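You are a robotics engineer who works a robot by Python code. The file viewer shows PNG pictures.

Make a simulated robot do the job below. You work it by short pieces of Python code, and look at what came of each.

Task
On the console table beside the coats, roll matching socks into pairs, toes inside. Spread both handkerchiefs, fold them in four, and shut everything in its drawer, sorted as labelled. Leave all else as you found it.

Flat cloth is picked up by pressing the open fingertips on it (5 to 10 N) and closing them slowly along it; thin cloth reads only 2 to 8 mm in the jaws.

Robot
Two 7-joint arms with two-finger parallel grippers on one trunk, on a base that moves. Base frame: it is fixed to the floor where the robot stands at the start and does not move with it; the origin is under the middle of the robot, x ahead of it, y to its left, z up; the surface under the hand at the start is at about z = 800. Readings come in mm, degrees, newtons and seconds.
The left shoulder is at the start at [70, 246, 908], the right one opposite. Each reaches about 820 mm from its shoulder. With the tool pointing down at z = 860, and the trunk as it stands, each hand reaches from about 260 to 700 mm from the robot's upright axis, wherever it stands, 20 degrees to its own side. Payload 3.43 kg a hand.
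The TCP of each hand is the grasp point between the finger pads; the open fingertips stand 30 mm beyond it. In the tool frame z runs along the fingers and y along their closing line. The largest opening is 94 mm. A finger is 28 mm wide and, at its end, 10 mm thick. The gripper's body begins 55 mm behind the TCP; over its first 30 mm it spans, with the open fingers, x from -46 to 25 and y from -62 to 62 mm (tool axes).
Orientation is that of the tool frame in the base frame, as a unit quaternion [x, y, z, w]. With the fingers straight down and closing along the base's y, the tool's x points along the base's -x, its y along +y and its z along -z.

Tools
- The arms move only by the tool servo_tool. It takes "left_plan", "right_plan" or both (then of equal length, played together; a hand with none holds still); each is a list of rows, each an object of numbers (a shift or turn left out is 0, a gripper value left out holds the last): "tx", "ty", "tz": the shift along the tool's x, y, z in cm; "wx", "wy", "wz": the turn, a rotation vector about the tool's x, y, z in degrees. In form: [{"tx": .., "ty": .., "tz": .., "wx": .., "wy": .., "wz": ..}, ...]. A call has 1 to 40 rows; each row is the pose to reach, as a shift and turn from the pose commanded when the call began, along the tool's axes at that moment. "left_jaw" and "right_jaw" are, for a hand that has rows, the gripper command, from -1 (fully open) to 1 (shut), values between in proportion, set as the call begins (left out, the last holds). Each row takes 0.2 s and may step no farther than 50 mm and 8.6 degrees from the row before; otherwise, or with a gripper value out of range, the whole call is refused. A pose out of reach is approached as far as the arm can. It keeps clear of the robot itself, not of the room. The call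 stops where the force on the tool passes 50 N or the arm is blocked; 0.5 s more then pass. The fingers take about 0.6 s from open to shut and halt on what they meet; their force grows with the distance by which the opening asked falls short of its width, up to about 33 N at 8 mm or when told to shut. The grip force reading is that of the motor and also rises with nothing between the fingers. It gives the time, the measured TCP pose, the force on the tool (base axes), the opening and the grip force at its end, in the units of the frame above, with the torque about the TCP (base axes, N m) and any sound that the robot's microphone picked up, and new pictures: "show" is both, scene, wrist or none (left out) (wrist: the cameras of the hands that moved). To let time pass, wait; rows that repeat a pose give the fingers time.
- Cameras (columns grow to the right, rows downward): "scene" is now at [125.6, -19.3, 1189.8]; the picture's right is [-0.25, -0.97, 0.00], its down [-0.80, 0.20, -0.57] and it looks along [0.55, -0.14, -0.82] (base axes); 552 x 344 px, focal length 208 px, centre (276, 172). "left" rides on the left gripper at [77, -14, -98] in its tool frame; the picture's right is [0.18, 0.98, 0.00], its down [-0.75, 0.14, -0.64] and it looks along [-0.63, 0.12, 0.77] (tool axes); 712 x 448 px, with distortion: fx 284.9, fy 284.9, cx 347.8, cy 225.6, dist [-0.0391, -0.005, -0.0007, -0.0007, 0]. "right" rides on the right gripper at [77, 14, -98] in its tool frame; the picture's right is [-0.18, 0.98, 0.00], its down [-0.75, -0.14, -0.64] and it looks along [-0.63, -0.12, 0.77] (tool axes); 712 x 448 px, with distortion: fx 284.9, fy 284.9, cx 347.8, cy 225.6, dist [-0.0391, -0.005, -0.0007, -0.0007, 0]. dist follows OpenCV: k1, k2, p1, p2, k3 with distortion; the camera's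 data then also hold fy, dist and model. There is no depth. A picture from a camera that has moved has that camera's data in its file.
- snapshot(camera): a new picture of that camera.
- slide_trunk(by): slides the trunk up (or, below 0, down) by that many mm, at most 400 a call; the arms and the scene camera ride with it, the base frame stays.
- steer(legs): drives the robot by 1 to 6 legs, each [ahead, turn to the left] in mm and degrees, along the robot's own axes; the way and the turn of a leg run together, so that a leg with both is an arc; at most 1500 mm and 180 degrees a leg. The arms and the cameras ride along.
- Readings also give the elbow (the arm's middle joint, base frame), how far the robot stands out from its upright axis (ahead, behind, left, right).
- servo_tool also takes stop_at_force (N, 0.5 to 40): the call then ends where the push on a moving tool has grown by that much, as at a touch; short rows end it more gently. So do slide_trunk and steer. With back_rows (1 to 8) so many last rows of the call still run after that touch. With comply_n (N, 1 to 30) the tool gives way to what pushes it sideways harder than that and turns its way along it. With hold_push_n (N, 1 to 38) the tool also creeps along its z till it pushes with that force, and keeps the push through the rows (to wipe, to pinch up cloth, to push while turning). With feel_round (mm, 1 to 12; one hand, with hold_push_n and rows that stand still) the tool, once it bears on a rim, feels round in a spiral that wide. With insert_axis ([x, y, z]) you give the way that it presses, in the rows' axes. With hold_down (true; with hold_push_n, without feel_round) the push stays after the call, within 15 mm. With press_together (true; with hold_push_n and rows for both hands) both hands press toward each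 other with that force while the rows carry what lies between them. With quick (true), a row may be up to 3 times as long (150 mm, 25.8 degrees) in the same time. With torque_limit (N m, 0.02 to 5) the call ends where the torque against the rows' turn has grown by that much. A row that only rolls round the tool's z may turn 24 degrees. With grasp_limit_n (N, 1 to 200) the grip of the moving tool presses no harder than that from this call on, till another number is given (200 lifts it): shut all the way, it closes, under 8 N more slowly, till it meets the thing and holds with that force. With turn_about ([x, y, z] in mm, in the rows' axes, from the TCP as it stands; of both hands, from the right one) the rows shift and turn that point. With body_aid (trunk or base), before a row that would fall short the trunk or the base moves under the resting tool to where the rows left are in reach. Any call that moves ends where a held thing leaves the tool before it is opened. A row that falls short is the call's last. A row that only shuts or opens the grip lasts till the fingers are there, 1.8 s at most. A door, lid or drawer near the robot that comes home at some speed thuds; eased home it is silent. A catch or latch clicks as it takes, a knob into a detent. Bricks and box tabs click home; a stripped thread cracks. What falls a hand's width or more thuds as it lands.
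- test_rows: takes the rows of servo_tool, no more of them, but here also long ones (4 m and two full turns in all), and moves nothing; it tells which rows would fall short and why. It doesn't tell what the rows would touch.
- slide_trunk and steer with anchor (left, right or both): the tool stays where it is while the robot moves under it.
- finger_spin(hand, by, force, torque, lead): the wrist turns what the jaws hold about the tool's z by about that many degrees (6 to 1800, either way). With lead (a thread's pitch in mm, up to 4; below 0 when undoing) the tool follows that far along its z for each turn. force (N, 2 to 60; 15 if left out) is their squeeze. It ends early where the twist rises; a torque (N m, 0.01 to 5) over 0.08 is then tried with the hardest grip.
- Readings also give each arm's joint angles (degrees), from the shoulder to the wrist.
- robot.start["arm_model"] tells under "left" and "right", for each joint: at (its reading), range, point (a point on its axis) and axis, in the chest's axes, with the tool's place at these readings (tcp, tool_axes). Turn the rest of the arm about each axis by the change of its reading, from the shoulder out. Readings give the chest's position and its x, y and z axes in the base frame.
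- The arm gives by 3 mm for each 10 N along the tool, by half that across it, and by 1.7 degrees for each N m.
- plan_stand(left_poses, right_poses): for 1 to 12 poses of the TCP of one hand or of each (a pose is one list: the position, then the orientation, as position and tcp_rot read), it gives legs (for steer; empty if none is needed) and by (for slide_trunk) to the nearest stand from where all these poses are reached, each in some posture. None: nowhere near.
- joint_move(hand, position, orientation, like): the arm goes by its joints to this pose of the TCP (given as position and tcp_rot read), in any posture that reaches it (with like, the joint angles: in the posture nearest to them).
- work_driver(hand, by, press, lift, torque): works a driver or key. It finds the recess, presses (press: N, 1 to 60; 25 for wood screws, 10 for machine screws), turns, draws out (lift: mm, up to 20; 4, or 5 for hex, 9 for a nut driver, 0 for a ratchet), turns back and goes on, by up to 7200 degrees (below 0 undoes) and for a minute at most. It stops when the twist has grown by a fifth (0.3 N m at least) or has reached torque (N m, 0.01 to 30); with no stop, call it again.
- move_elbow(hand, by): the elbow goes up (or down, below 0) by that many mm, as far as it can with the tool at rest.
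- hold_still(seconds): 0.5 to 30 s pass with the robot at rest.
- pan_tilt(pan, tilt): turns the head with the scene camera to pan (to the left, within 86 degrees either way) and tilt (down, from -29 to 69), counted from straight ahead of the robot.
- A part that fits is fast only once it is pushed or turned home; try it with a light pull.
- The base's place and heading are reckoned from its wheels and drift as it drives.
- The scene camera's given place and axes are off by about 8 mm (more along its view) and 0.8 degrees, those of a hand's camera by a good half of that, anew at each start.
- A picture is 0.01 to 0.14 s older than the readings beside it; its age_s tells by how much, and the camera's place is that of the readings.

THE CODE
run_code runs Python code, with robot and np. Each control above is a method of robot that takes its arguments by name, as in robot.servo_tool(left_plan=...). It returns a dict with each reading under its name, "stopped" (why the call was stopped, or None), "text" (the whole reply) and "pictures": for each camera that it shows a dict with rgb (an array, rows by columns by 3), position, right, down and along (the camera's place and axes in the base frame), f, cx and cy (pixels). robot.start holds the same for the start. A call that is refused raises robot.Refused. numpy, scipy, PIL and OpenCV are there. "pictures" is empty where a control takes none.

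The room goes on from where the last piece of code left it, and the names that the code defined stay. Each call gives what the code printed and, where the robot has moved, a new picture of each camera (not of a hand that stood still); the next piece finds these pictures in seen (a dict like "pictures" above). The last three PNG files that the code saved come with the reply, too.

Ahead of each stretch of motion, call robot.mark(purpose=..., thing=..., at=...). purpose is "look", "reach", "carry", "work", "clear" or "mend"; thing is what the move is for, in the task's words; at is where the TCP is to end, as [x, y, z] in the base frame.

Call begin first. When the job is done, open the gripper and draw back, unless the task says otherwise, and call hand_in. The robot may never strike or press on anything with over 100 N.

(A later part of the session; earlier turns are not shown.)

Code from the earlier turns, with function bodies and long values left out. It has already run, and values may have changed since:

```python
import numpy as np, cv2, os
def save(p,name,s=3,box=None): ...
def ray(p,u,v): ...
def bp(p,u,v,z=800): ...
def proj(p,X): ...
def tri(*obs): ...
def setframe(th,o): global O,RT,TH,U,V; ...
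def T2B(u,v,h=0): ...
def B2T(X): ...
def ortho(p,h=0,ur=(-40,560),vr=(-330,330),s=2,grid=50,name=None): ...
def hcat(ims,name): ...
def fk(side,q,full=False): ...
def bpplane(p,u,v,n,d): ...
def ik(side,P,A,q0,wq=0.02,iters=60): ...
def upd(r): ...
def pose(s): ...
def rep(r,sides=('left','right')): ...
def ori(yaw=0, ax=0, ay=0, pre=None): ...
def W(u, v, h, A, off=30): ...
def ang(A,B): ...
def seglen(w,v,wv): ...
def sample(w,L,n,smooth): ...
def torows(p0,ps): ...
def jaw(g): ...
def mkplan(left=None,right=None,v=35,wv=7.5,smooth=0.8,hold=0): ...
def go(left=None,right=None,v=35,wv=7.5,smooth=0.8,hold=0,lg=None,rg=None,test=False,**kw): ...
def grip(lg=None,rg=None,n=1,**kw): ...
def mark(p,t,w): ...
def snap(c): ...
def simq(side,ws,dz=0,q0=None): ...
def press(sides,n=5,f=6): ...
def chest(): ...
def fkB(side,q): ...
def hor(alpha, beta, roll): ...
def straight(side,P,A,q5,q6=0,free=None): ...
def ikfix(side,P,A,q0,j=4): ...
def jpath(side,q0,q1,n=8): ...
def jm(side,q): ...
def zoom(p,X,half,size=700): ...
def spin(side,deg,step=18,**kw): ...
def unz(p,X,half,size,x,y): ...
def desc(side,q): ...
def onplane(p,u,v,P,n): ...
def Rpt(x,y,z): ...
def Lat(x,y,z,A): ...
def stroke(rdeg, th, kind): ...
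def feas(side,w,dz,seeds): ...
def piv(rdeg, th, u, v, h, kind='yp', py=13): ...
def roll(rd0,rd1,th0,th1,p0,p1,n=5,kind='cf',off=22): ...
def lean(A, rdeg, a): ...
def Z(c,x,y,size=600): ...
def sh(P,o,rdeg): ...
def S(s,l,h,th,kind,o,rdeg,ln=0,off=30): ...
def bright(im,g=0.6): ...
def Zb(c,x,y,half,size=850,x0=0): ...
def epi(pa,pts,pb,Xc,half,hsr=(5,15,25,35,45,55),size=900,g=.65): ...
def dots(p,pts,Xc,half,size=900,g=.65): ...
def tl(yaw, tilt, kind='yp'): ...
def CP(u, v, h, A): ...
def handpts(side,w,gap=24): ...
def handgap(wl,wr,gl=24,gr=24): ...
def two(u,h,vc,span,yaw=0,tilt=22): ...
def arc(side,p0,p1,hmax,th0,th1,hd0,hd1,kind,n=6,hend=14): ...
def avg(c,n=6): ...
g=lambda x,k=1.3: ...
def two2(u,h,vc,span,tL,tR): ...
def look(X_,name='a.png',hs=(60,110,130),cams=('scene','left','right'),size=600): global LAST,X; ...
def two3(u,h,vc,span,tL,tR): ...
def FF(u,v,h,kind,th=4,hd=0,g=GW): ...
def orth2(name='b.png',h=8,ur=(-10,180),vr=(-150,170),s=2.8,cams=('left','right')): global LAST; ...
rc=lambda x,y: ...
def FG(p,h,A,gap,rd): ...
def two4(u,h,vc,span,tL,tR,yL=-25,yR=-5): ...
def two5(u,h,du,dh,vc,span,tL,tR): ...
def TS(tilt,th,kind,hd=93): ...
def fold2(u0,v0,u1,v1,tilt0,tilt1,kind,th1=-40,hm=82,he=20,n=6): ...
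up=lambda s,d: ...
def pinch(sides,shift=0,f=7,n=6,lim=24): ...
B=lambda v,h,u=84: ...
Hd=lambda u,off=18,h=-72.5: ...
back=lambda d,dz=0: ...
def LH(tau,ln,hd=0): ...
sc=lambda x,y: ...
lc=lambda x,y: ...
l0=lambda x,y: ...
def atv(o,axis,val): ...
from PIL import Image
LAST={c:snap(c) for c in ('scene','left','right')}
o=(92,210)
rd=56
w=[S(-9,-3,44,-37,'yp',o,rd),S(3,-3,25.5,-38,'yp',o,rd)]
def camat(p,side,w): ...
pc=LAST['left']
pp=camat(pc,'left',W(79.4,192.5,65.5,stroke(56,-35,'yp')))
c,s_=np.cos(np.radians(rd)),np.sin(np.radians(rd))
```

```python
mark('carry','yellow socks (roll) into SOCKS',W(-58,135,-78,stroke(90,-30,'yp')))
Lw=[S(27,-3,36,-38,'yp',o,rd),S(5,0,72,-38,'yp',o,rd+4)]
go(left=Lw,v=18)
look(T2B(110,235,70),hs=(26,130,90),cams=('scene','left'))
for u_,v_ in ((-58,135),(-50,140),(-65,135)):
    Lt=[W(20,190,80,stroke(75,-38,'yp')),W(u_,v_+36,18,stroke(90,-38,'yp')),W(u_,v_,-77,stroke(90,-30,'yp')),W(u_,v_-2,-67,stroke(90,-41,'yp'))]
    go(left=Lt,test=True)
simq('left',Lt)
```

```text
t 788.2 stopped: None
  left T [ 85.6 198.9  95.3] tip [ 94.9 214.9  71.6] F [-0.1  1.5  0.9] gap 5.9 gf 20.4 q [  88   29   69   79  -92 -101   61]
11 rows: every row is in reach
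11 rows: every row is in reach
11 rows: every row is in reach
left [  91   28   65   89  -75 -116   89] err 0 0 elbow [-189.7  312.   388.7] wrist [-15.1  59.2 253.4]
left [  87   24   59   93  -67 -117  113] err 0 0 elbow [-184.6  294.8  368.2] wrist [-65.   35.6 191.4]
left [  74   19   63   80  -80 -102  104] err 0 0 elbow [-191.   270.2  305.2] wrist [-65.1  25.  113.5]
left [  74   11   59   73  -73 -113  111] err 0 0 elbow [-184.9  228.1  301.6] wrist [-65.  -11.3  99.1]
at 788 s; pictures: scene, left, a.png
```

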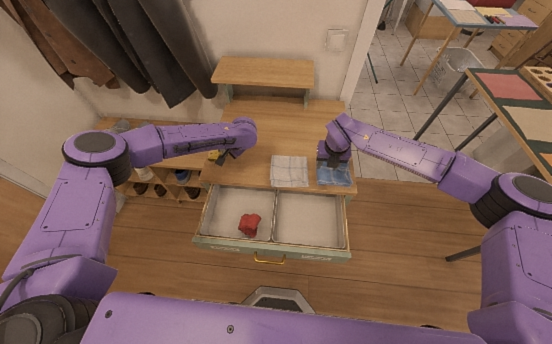

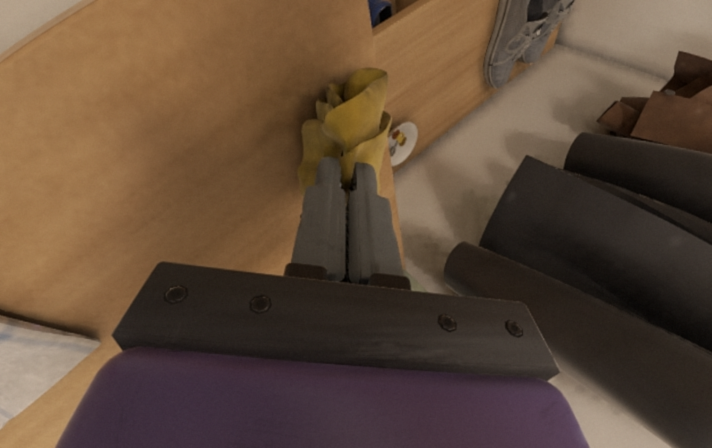

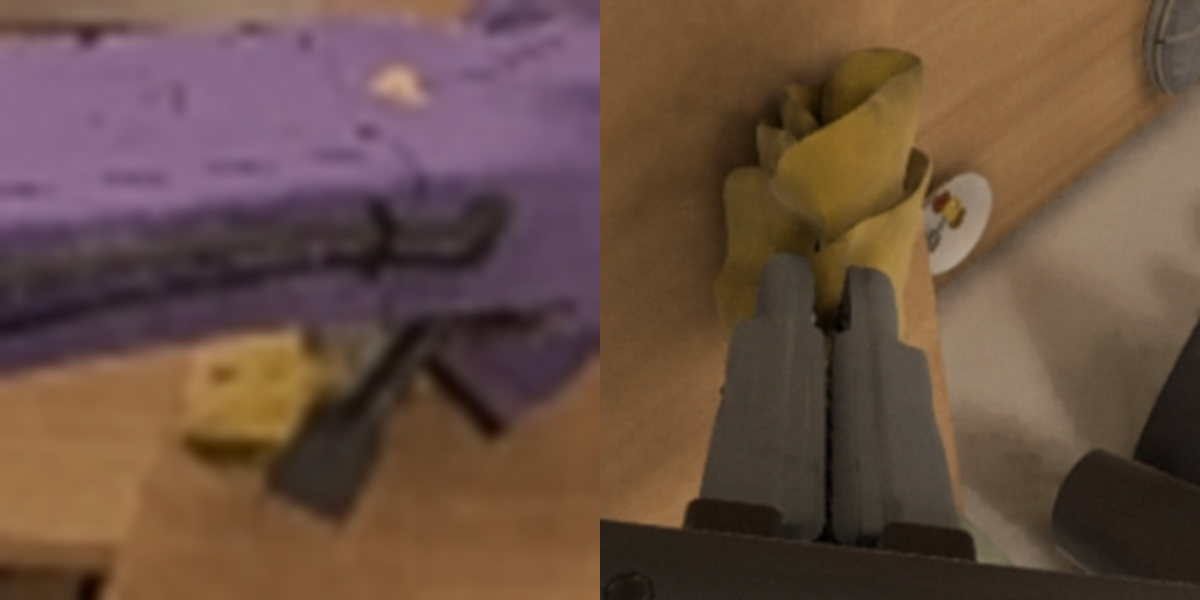

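```python
pl1=snap('left');pl1['rgb']=g(avg('left',8),1.9)
Image.fromarray(pl1['rgb']).crop((270,50,430,210)).resize((960,960),Image.BICUBIC).save('a.png')
ps1=snap('scene');ps1['rgb']=g(avg('scene',10),1.2)
Image.fromarray(ps1['rgb']).crop((195,130,255,180)).resize((1080,900),Image.BICUBIC).save('b.png')
lc=lambda x,y:(pl1,x,y)
print([atv(lc(*p),2,4) for p in [(372,68),(303,122),(300,180),(318,100)]])
```

```text
[array([ 94.1, 290.3,   4. ]), array([ 98.4, 228. ,   4. ]), array([139.2, 207. ,   4. ]), array([ 91.1, 243.6,   4. ])]
at 788 s; pictures: a.png, b.png
```

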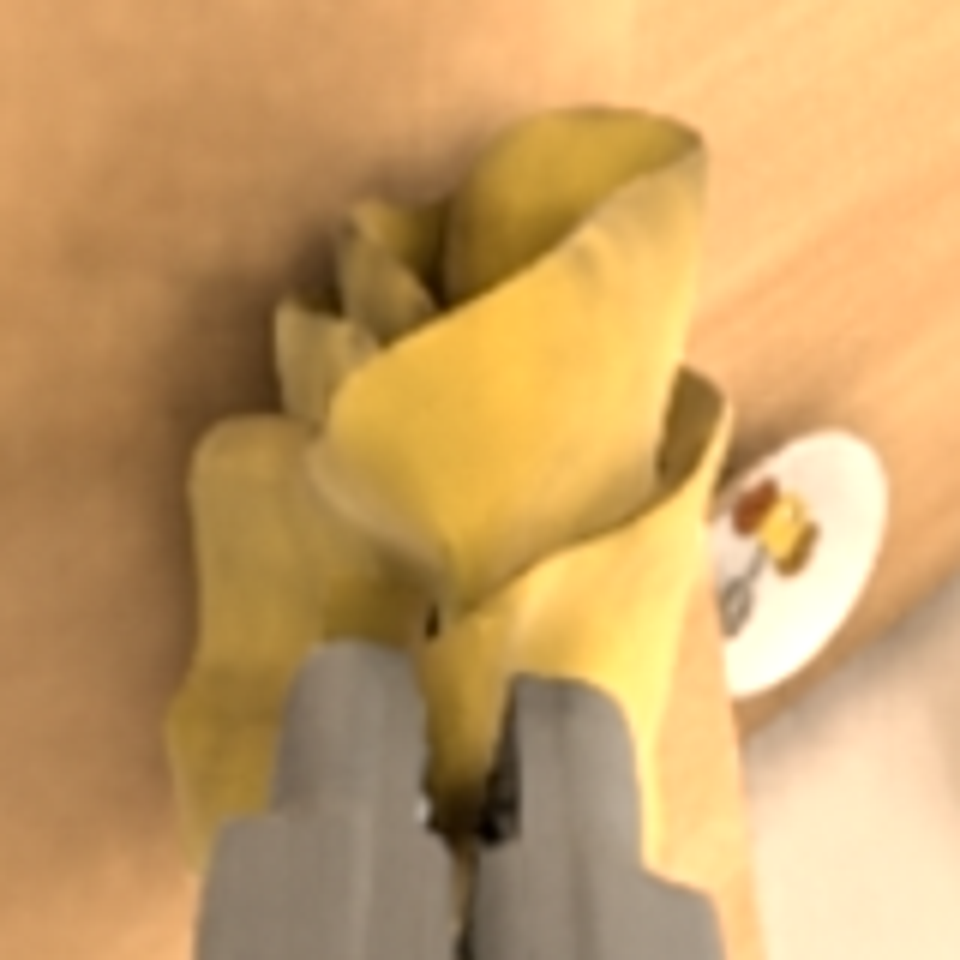

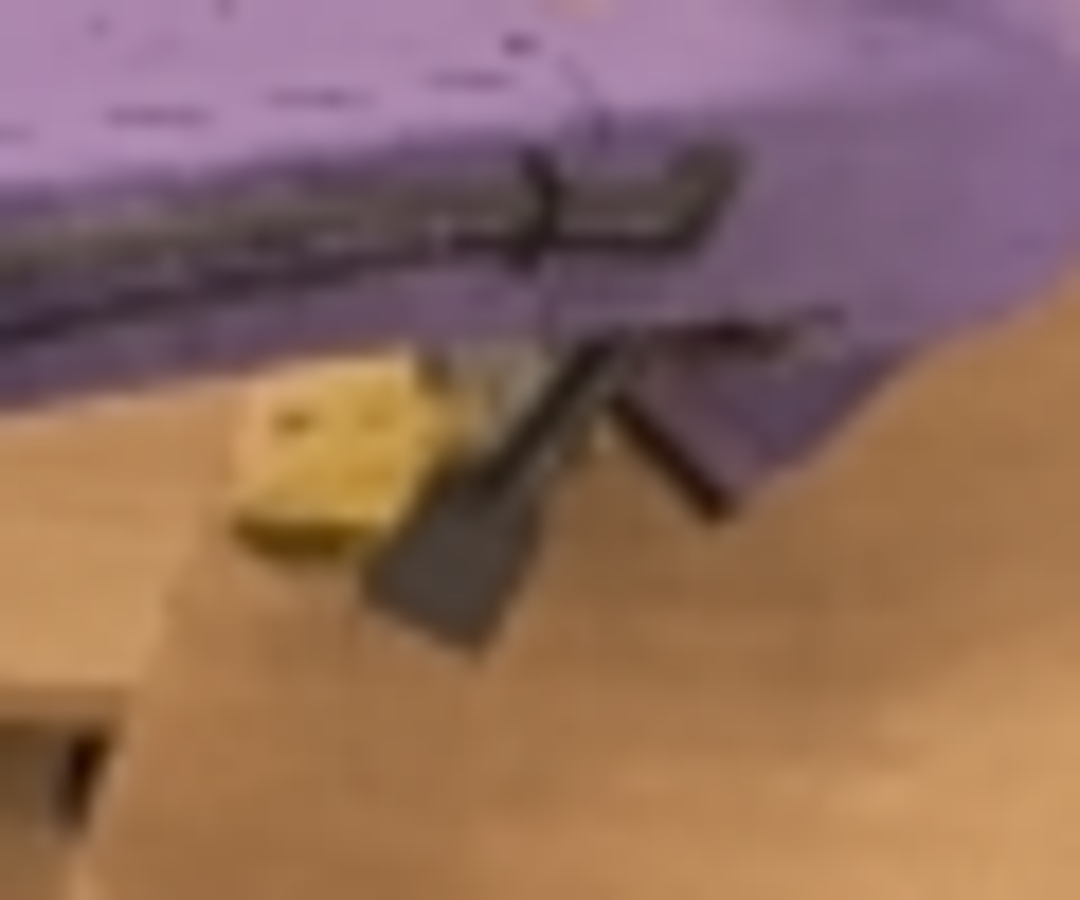

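```python
Lw=[W(88,208,108,stroke(64,-38,'yp')),W(40,190,112,stroke(75,-38,'yp'))]
r=go(left=Lw,test=True)
if 'every row' in r['text']:
    go(left=Lw,v=20,wv=5)
    pl2=snap('left');pl2['rgb']=g(avg('left',6),1.8)
    Image.fromarray(pl2['rgb']).crop((250,40,450,240)).resize((900,900),Image.BICUBIC).save('a.png')
    ps2=snap('scene');ps2['rgb']=g(avg('scene',10),1.2)
    Image.fromarray(ps2['rgb']).crop((190,130,270,200)).resize((1040,910),Image.BICUBIC).save('b.png')
```

```text
4 rows: every row is in reach
t 790.1 stopped: None
  left T [ 35.1 171.7 136.1] tip [ 40.  189.7 112.6] F [-0.5  2.1 -0.1] gap 5.9 gf 20.7 q [  94   27   67   86  -72 -119   86]
at 791 s; pictures: scene, left, a.png, b.png
```

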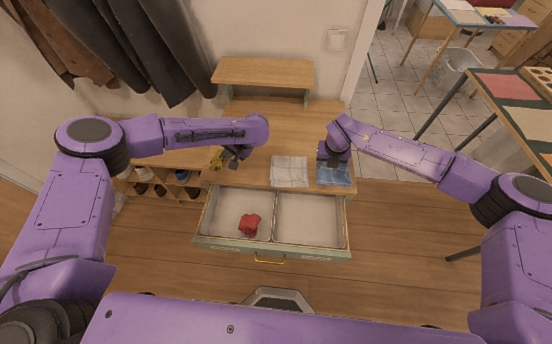

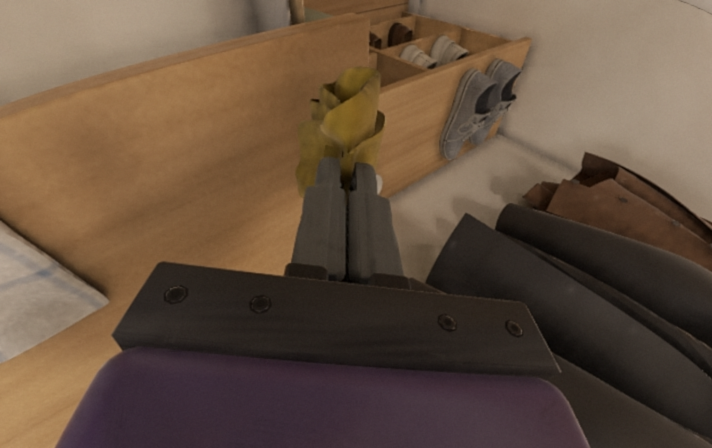

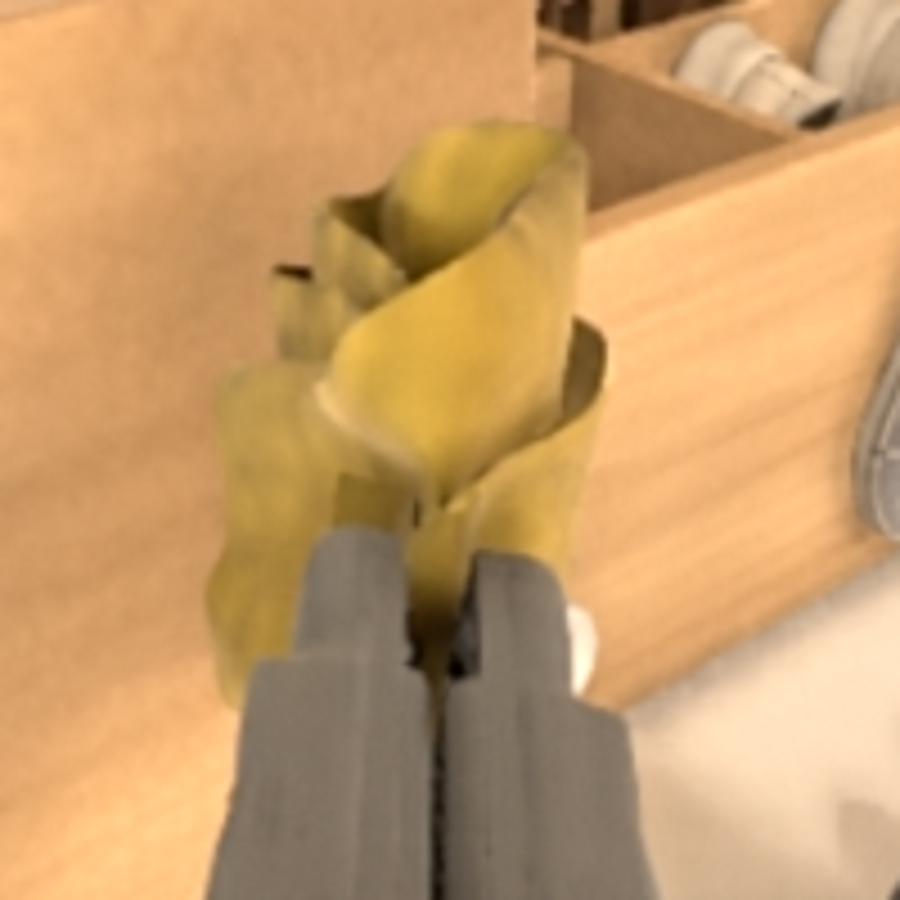

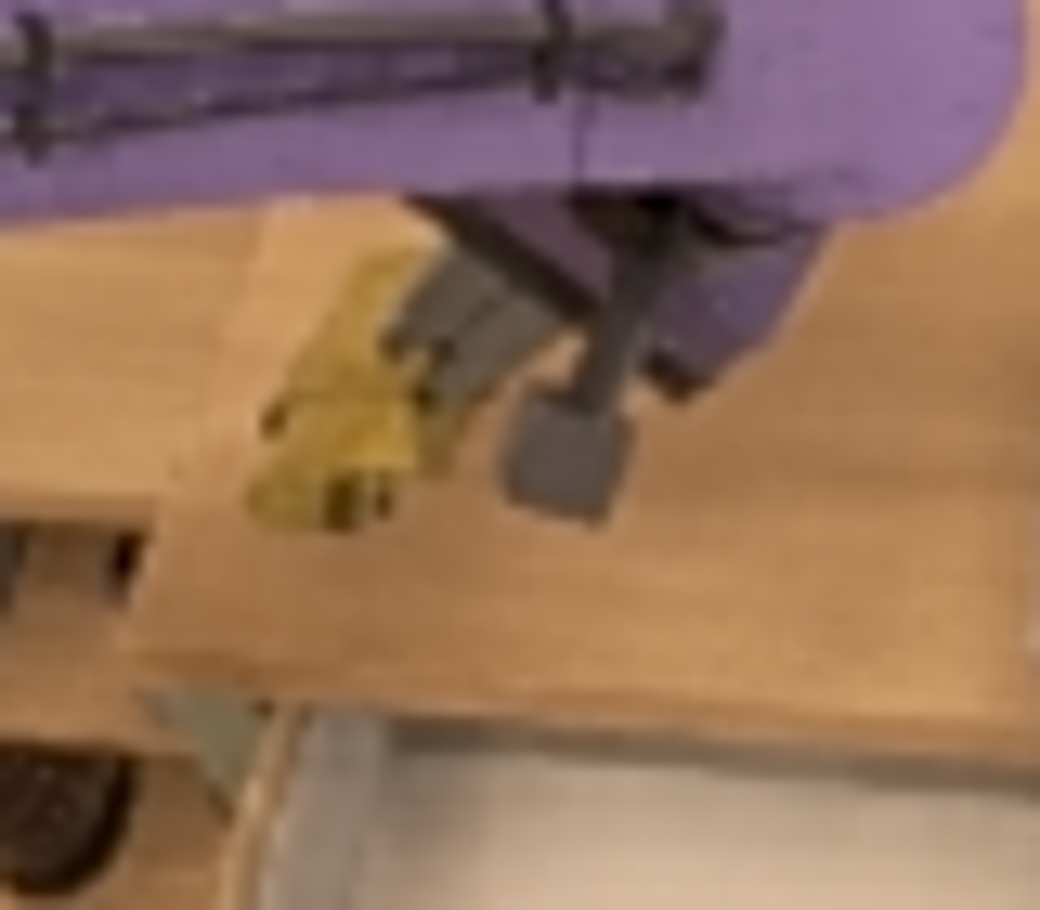

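```python
Lw=[W(-30,180,92,stroke(84,-38,'yp')),W(-64,177,35,stroke(90,-38,'yp')),W(-64,176,-22,stroke(90,-38,'yp')),W(-64,163,-48,stroke(90,-37,'yp')),W(-64,148,-67,stroke(90,-33,'yp'))]
Le=[W(-64,142,-78,stroke(90,-31,'yp'))]
r=go(left=Lw+Le,test=True)
if 'every row' in r['text']:
    r=go(left=Lw,v=24,wv=5)
    if not r['stopped']:r=go(left=Le,v=8,stop_at_force=4)
    LAST={c:snap(c) for c in ('scene','left','right')}
    for c in LAST:LAST[c]['rgb']=g(avg(c,4),1.2 if c=='scene' else 1.7)
    X=T2B(-70,165,-75);hs=(30,110,60)
    hcat([zoom(LAST[c],X,h,600) for c,h in zip(('scene','left','right'),hs)],'a.png')
```

```text
9 rows: every row is in reach
t 794.2 stopped: None
  left T [-64.6 131.  -41.6] tip [-64.7 147.2 -66.8] F [-0.   2.1  0.2] gap 5.8 gf 20.2 q [  76   19   61   81  -78 -104  105]
t 795.3 stopped: None
  left T [-64.1 126.9 -51.8] tip [-64.  142.4 -77.5] F [-0.8  2.1  0.2] gap 5.8 gf 20.1 q [  75   19   61   80  -80 -101  104]
at 795 s; pictures: scene, left, a.png
```

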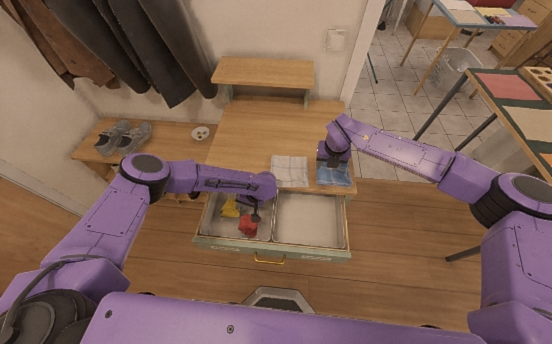

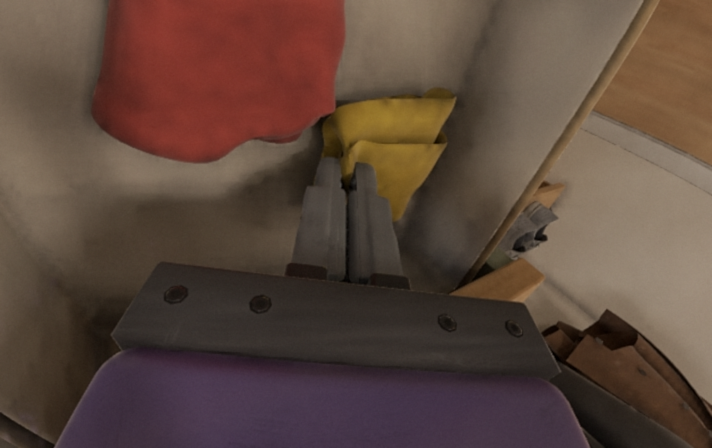

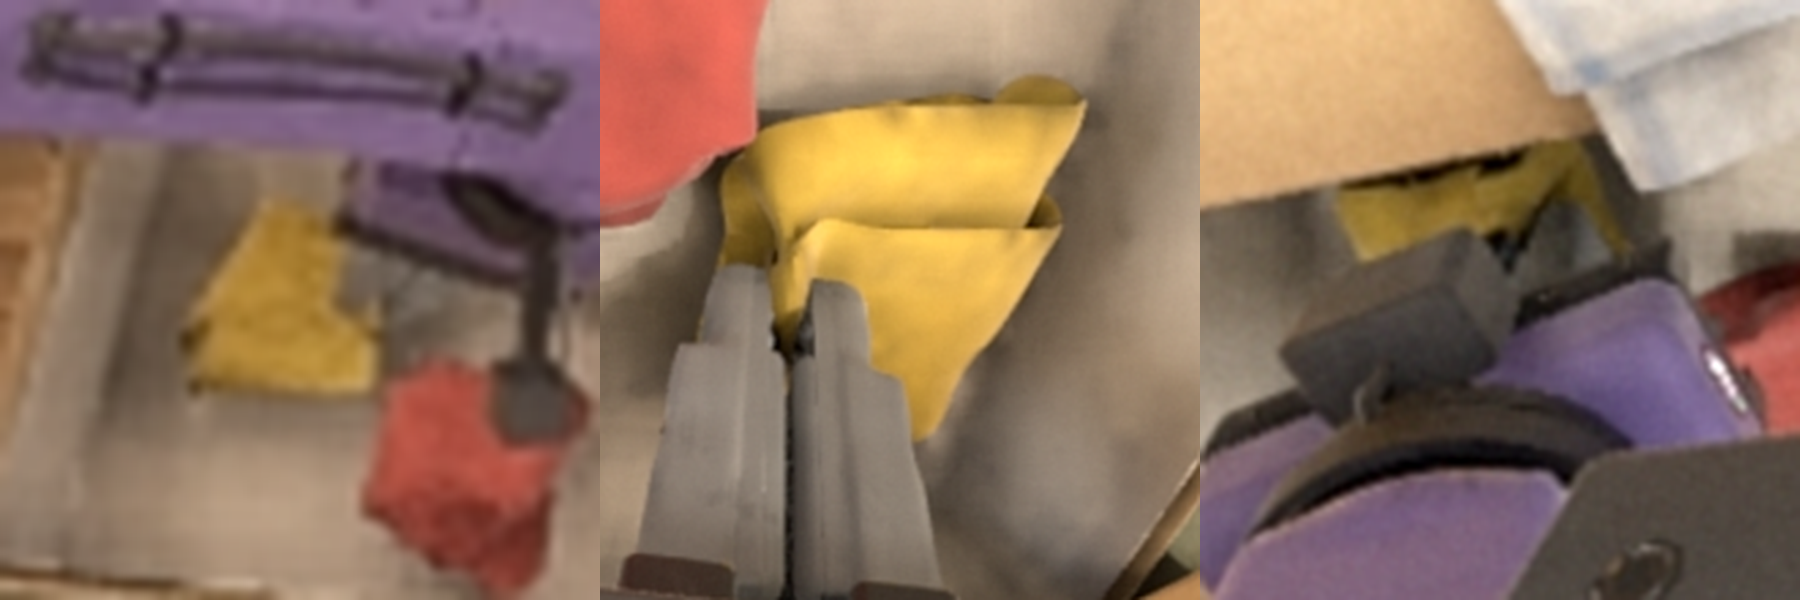

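```python
L1=[W(-64,143,-77,stroke(90,-27,'yp'))];L2=[W(-64,141,-67,stroke(90,-41,'yp'))]
r=go(left=L1+L2,test=True)
if 'every row' in r['text']:
    mark('clear','yellow socks (roll)',L2[-1])
    go(left=L1,lg=28,v=10)
    go(left=L2,lg=52,v=10,wv=5)
    LAST={c:snap(c) for c in ('scene','left','right')}
    for c in LAST:LAST[c]['rgb']=g(avg(c,4),1.2 if c=='scene' else 1.7)
    hcat([zoom(LAST[c],X,h,600) for c,h in zip(('scene','left','right'),hs)],'a.png')
    hcat([ortho(LAST['right'],h=12,ur=(-30,180),vr=(-150,60),s=4,grid=20)[0],ortho(LAST['scene'],h=12,ur=(-30,180),vr=(-150,60),s=4,grid=20)[0]],'b.png')
```

```text
4 rows: every row is in reach
t 796.1 stopped: None
  left T [-63.9 128.7 -50.2] tip [-63.9 142.4 -76.9] F [-0.6  2.4  0. ] gap 27.7 gf 0.1 q [ 74  22  63  83 -82 -99 101]
t 797.6 stopped: None
  left T [-64.1 121.3 -45.2] tip [-64.1 140.9 -67.9] F [-1.1  3.  -0.1] gap 51.7 gf 0.0 q [  75   11   57   74  -73 -111  110]
at 798 s; pictures: scene, left, a.png, b.png
```

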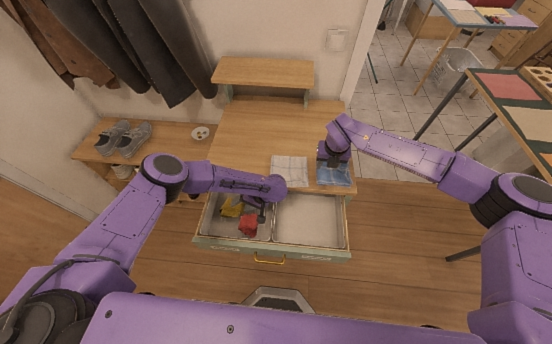

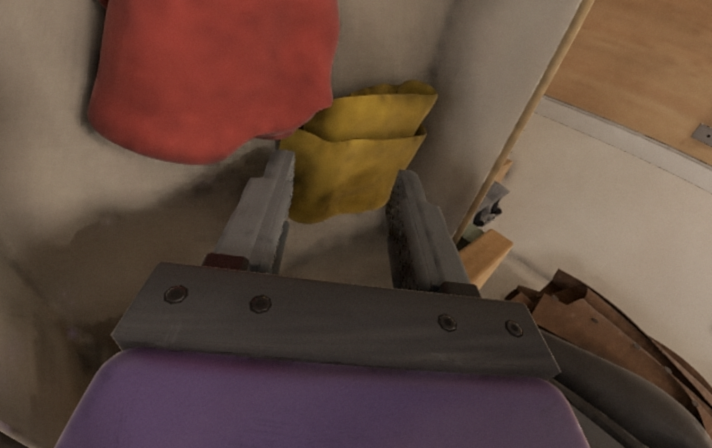

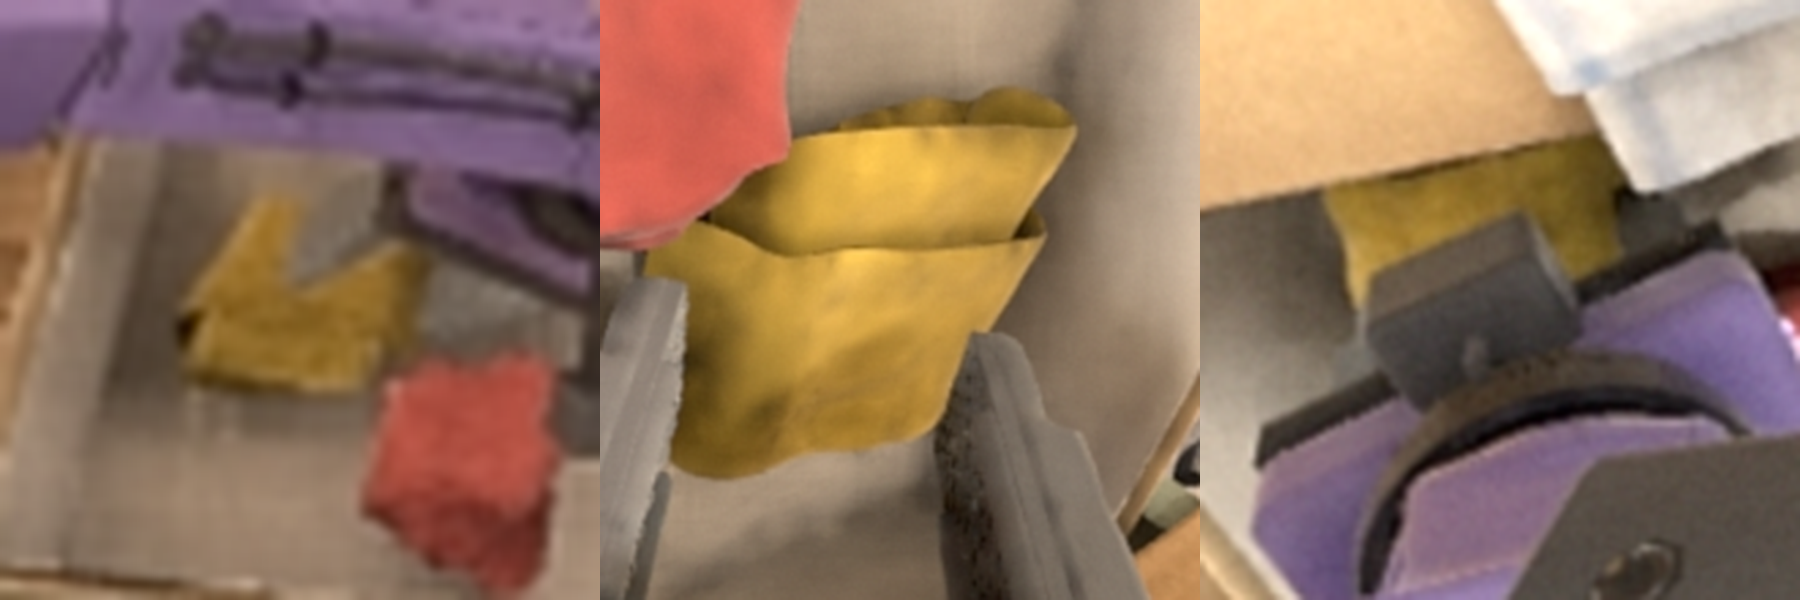

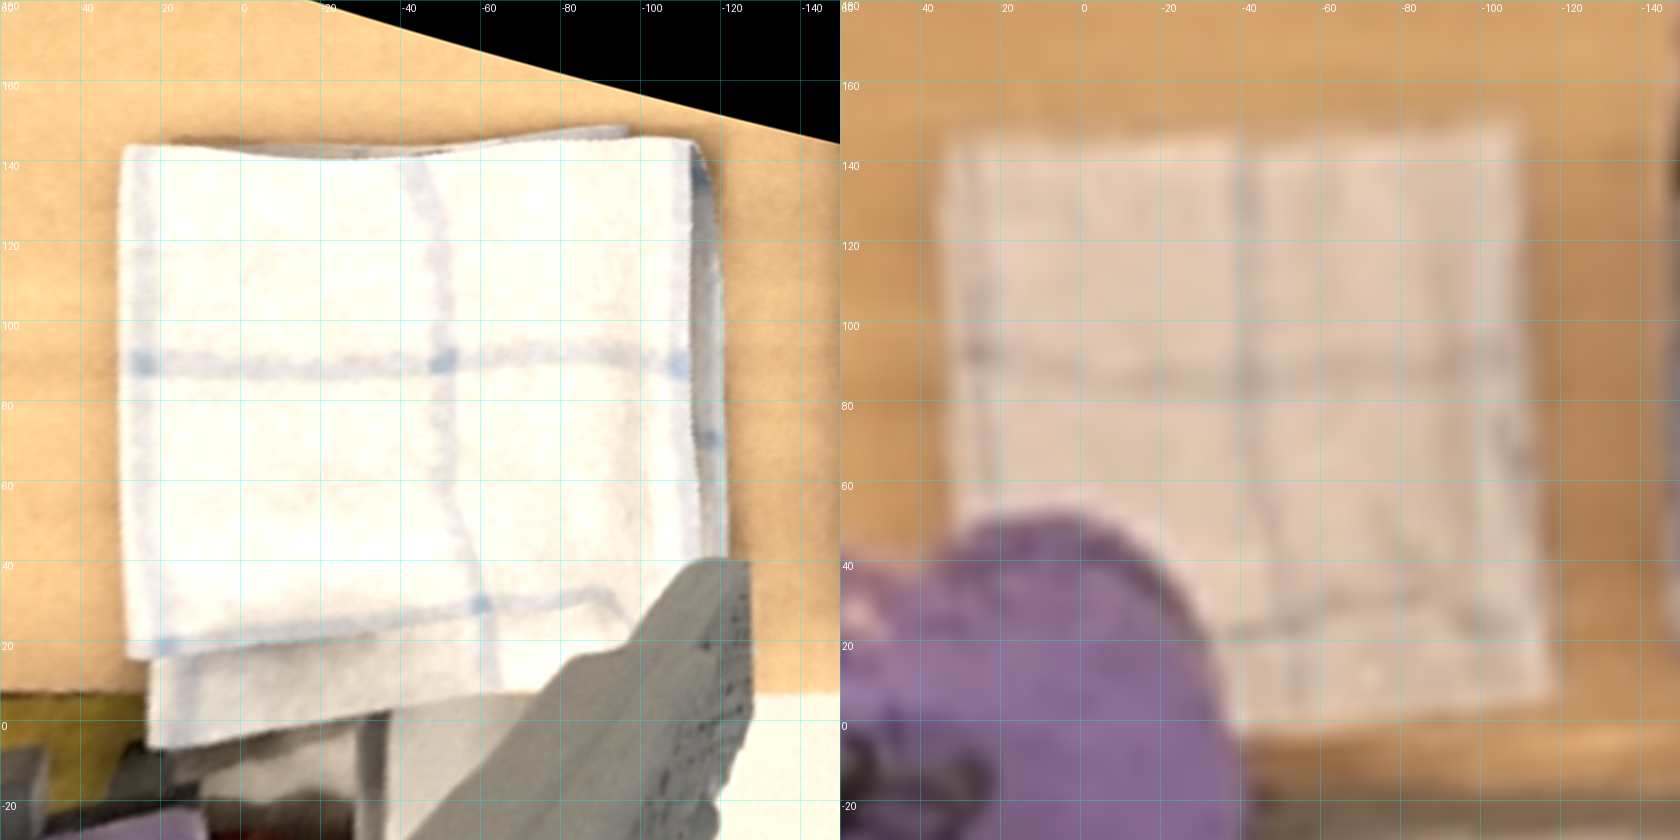

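```python
AW=TS(8,6,'yp',90)
Lw=[W(-64,124,-40,stroke(90,-38,'yp')),W(-58,105,25,stroke(90,-25,'yp')),W(10,60,80,TS(5,-5,'yp',90)),W(66,24,52,AW)]
Rw=[W(62,-335,130,TS(12,0,'yn',88))]
r=go(left=Lw+[W(72,23,8,AW)],test=True);r2=go(right=Rw,test=True);simq('left',Lw+[W(72,23,8,AW)])
if 'every row' in r['text'] and 'every row' in r2['text']:
    mark('reach','white handkerchief (folded)',W(72,23,8,AW))
    go(left=Lw,right=Rw,v=34,wv=7,lg=40,grasp_limit_n=200)
    LAST={c:snap(c) for c in ('scene','left','right')}
    for c in LAST:LAST[c]['rgb']=g(avg(c,4),1.15 if c=='scene' else 1.3)
    hcat([ortho(LAST['left'],h=10,ur=(-30,180),vr=(-130,80),s=4,grid=20)[0],zoom(LAST['scene'],T2B(-95,140,-80),36,840)],'b.png')
```

```text
11 rows: every row is in reach
7 rows: every row is in reach
left [  79   13   59   79  -70 -112  112] err 0 0 elbow [-179.4  239.1  324.8] wrist [-64.  -11.5 133.4]
left [  86   23   67   92  -68 -108  108] err 0 0 elbow [-183.3  289.6  365.8] wrist [-58.1  12.  224.4]
left [ 86  29  80  89 -72 -96  92] err 0 0 elbow [-191.4  313.3  371.3] wrist [ -9.2  40.8 298.4]
left [ 78  24  86  74 -77 -82  76] err 0 0 elbow [-187.2  288.3  338.8] wrist [ 35.4  47.  268.6]
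left [ 74  20  85  68 -81 -77  72] err 0 0 elbow [-188.1  272.8  317.5] wrist [ 41.5  46.  224.6]
t 800.2 stopped: None
  left T [62.6 28.3 82.4] tip [66.7 25.1 52.9] F [-0.4  0.4 -0.6] gap 39.8 gf 0.0 q [ 78  24  86  74 -78 -82  76]
  right T [  55.7 -334.3  159.3] tip [  62.  -334.6  130. ] F [0.4 0.3 0.3] gap 43.7 gf 0.2 q [86 53 88 90 53 89 14]
at 800 s; pictures: scene, right, left, b.png
```

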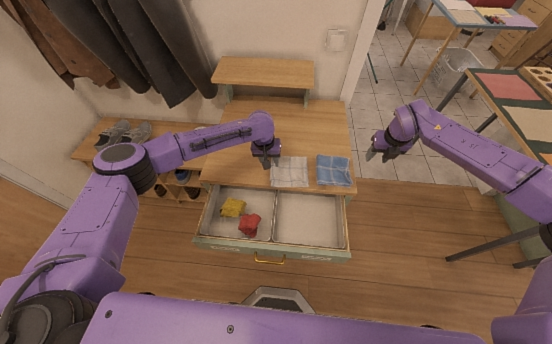

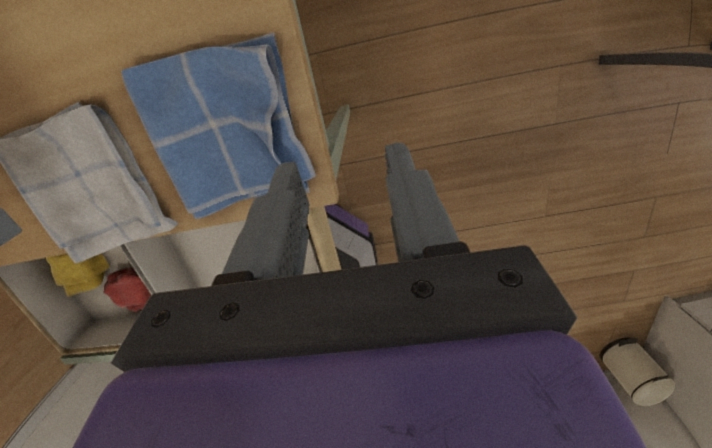

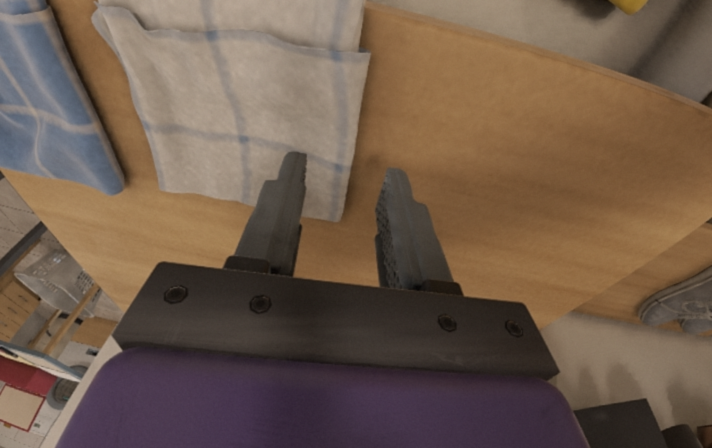

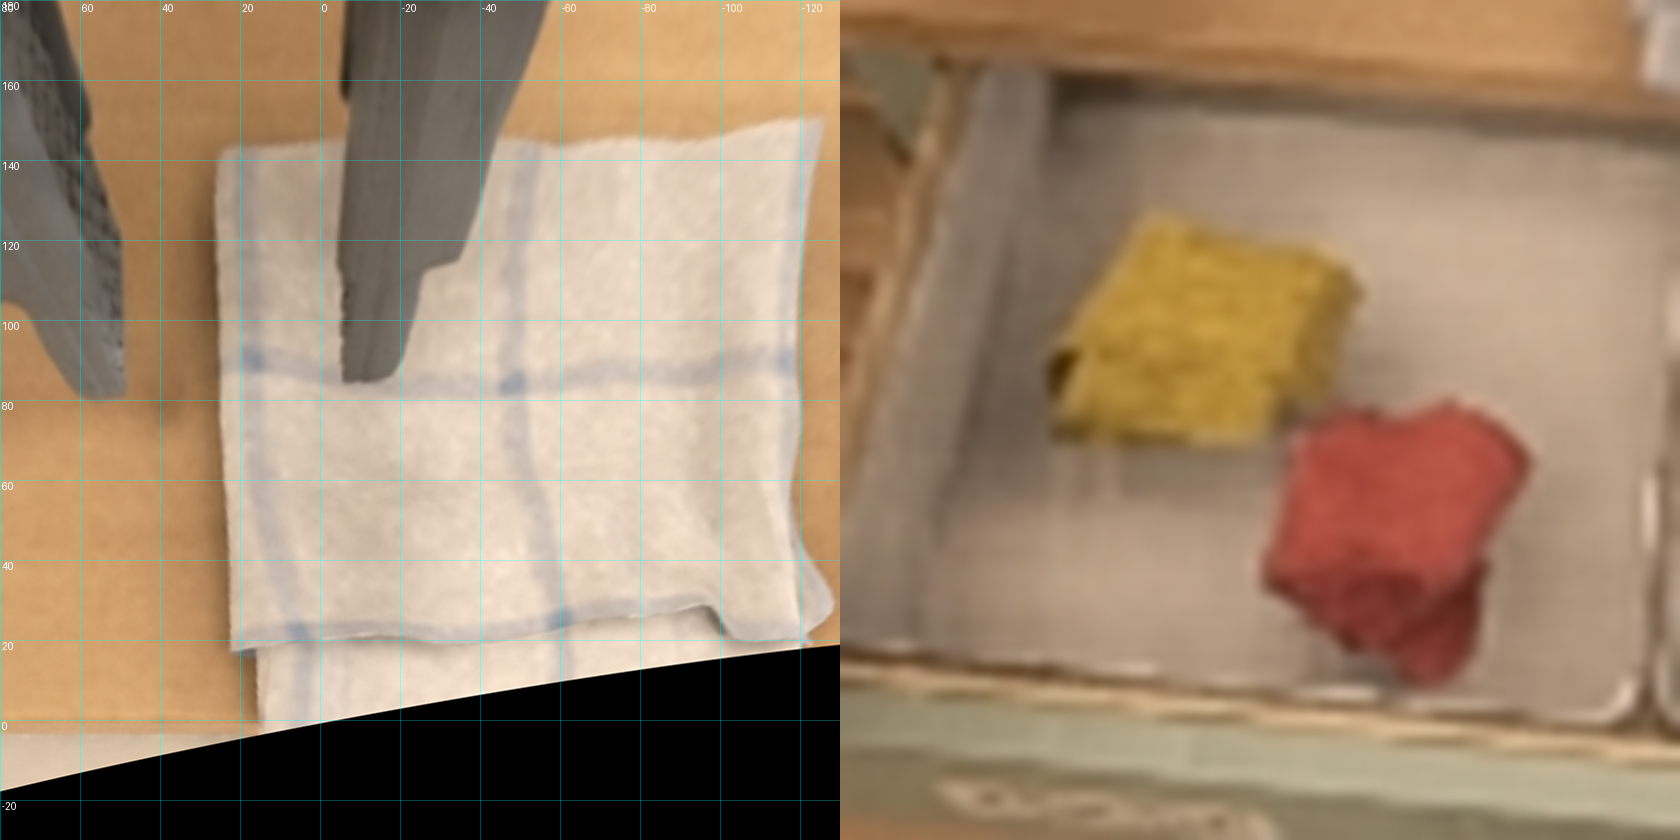

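```python
r=go(left=[W(72,15,24,AW),W(74,14,11,AW)],v=16,stop_at_force=5)
r=press(['left'],4,6)
look(T2B(74,14,10),hs=(40,130,90))
```

```text
t 802.5 stopped: None
  left T [69.1 16.7 39.8] tip [73.2 13.6 10.2] F [-0.3  0.3  0.3] gap 39.8 gf 0.0 q [ 74  19  86  66 -81 -78  72]
t 803.4 stopped: None
  left T [69.8 16.7 37.3] tip [73.9 13.6  7.7] F [-0.1  1.5  6.3] gap 39.8 gf 0.3 q [ 74  18  86  66 -81 -77  72]
at 803 s; pictures: scene, left, a.png
```

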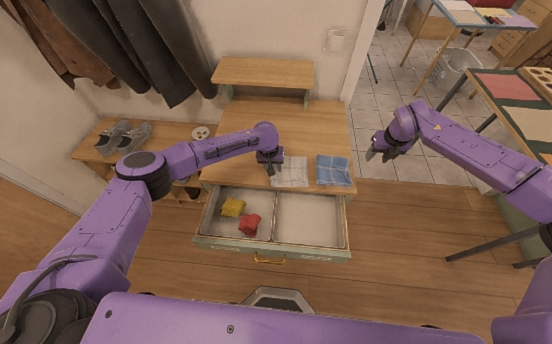

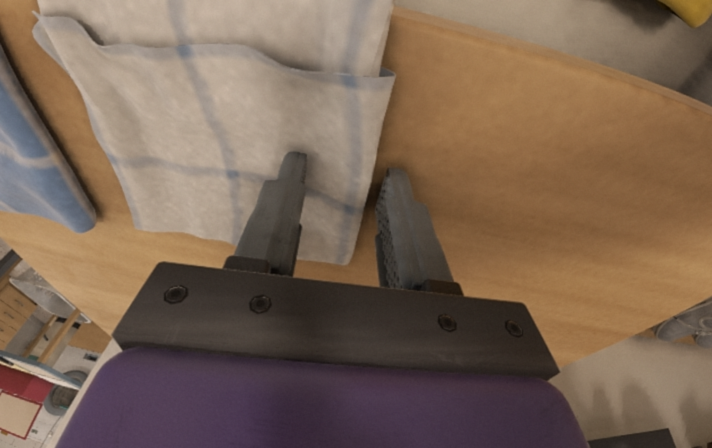

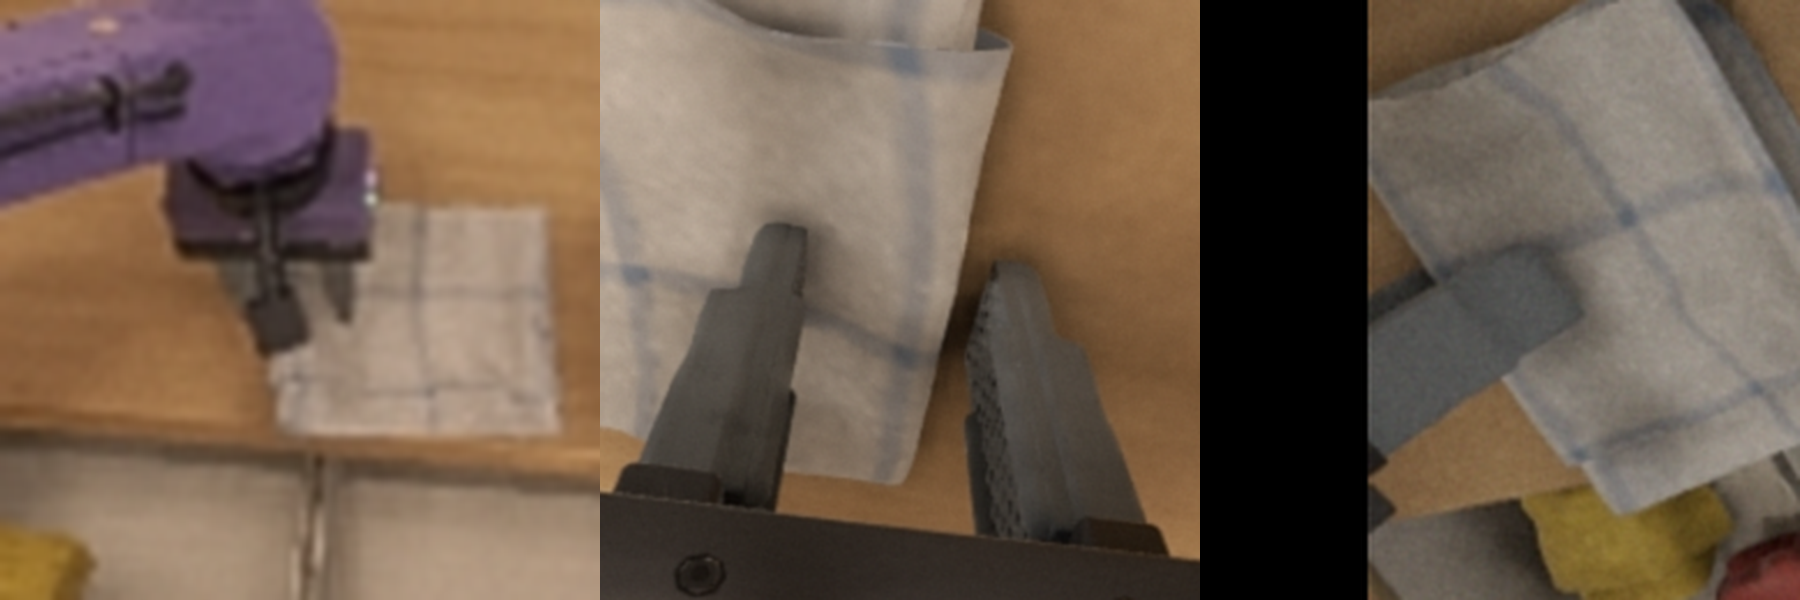

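```python
r=rep(robot.servo_tool(left_plan=[{'ty':-1.5*x} for x in [0.3,0.6,0.85,1,1,1]],left_jaw=1.0,hold_push_n=6,grasp_limit_n=22),['left'])
look(T2B(74,0,10),hs=(40,130,90))
```

```text
t 805.0 stopped: None
  left T [70.   0.3 35.8] tip [74.1 -2.8  6.2] F [-0.5  0.7  4.7] gap 8.6 gf 18.0 q [ 74  16  85  63 -81 -77  72]
at 805 s; pictures: scene, left, a.png
```

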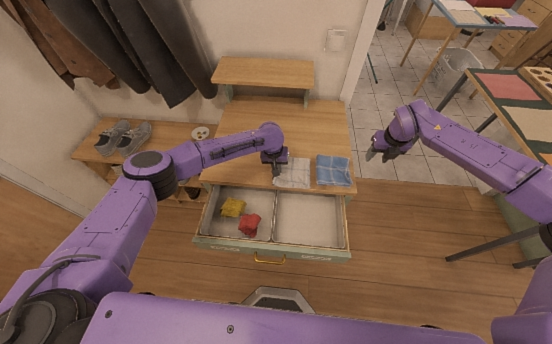

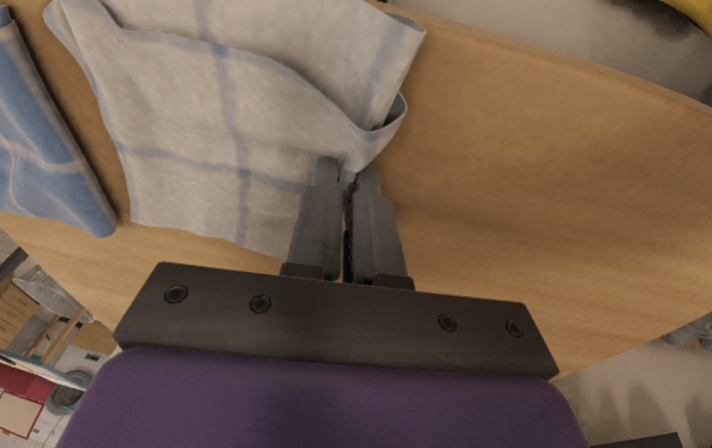

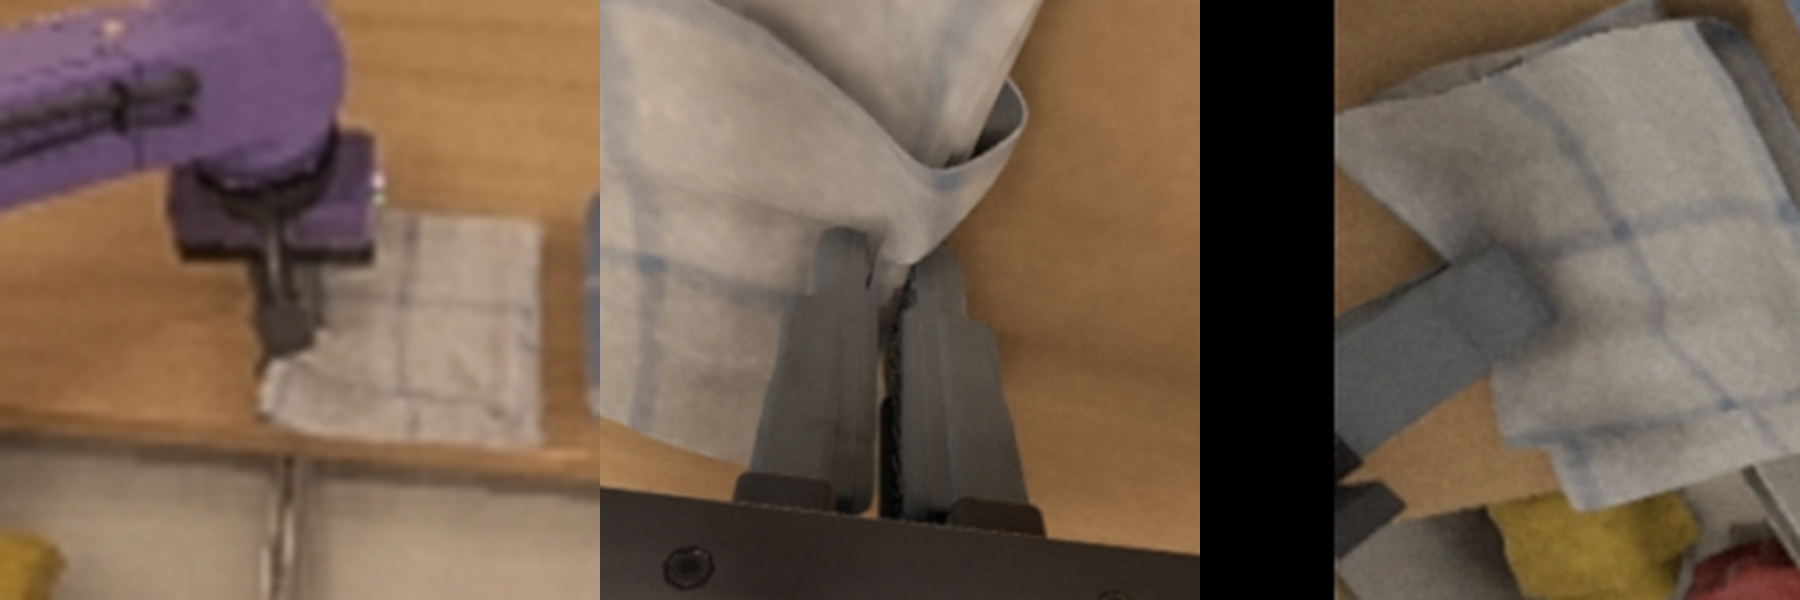

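```python
Lw=[W(72,-16,50,AW),W(68,-48,115,TS(8,8,'yp',90)),W(45,-72,172,TS(8,10,'yp',90))]
r=go(left=Lw,test=True)
if 'every row' in r['text']:
    mark('carry','white handkerchief (folded) into HANKIES',W(-95,-55,-82,TS(0,6,'yp',90)))
    go(left=Lw,v=22,wv=5)
    LAST={c:snap(c) for c in ('scene','left','right')}
    for c in LAST:LAST[c]['rgb']=g(avg(c,4),1.15 if c=='scene' else 1.4)
    X=T2B(50,-75,100);hs=(42,170,150)
    hcat([zoom(LAST[c],X,h,600) for c,h in zip(('scene','left','right'),hs)],'a.png')
```

```text
7 rows: every row is in reach
t 807.8 stopped: None
  left T [ 40.9 -66.6 199.3] tip [ 45.  -71.7 170. ] F [ 0.4  0.6 -0.4] gap 7.7 gf 22.5 q [ 88  15  90  76 -66 -92  88]
at 810 s; pictures: scene, left, a.png
```

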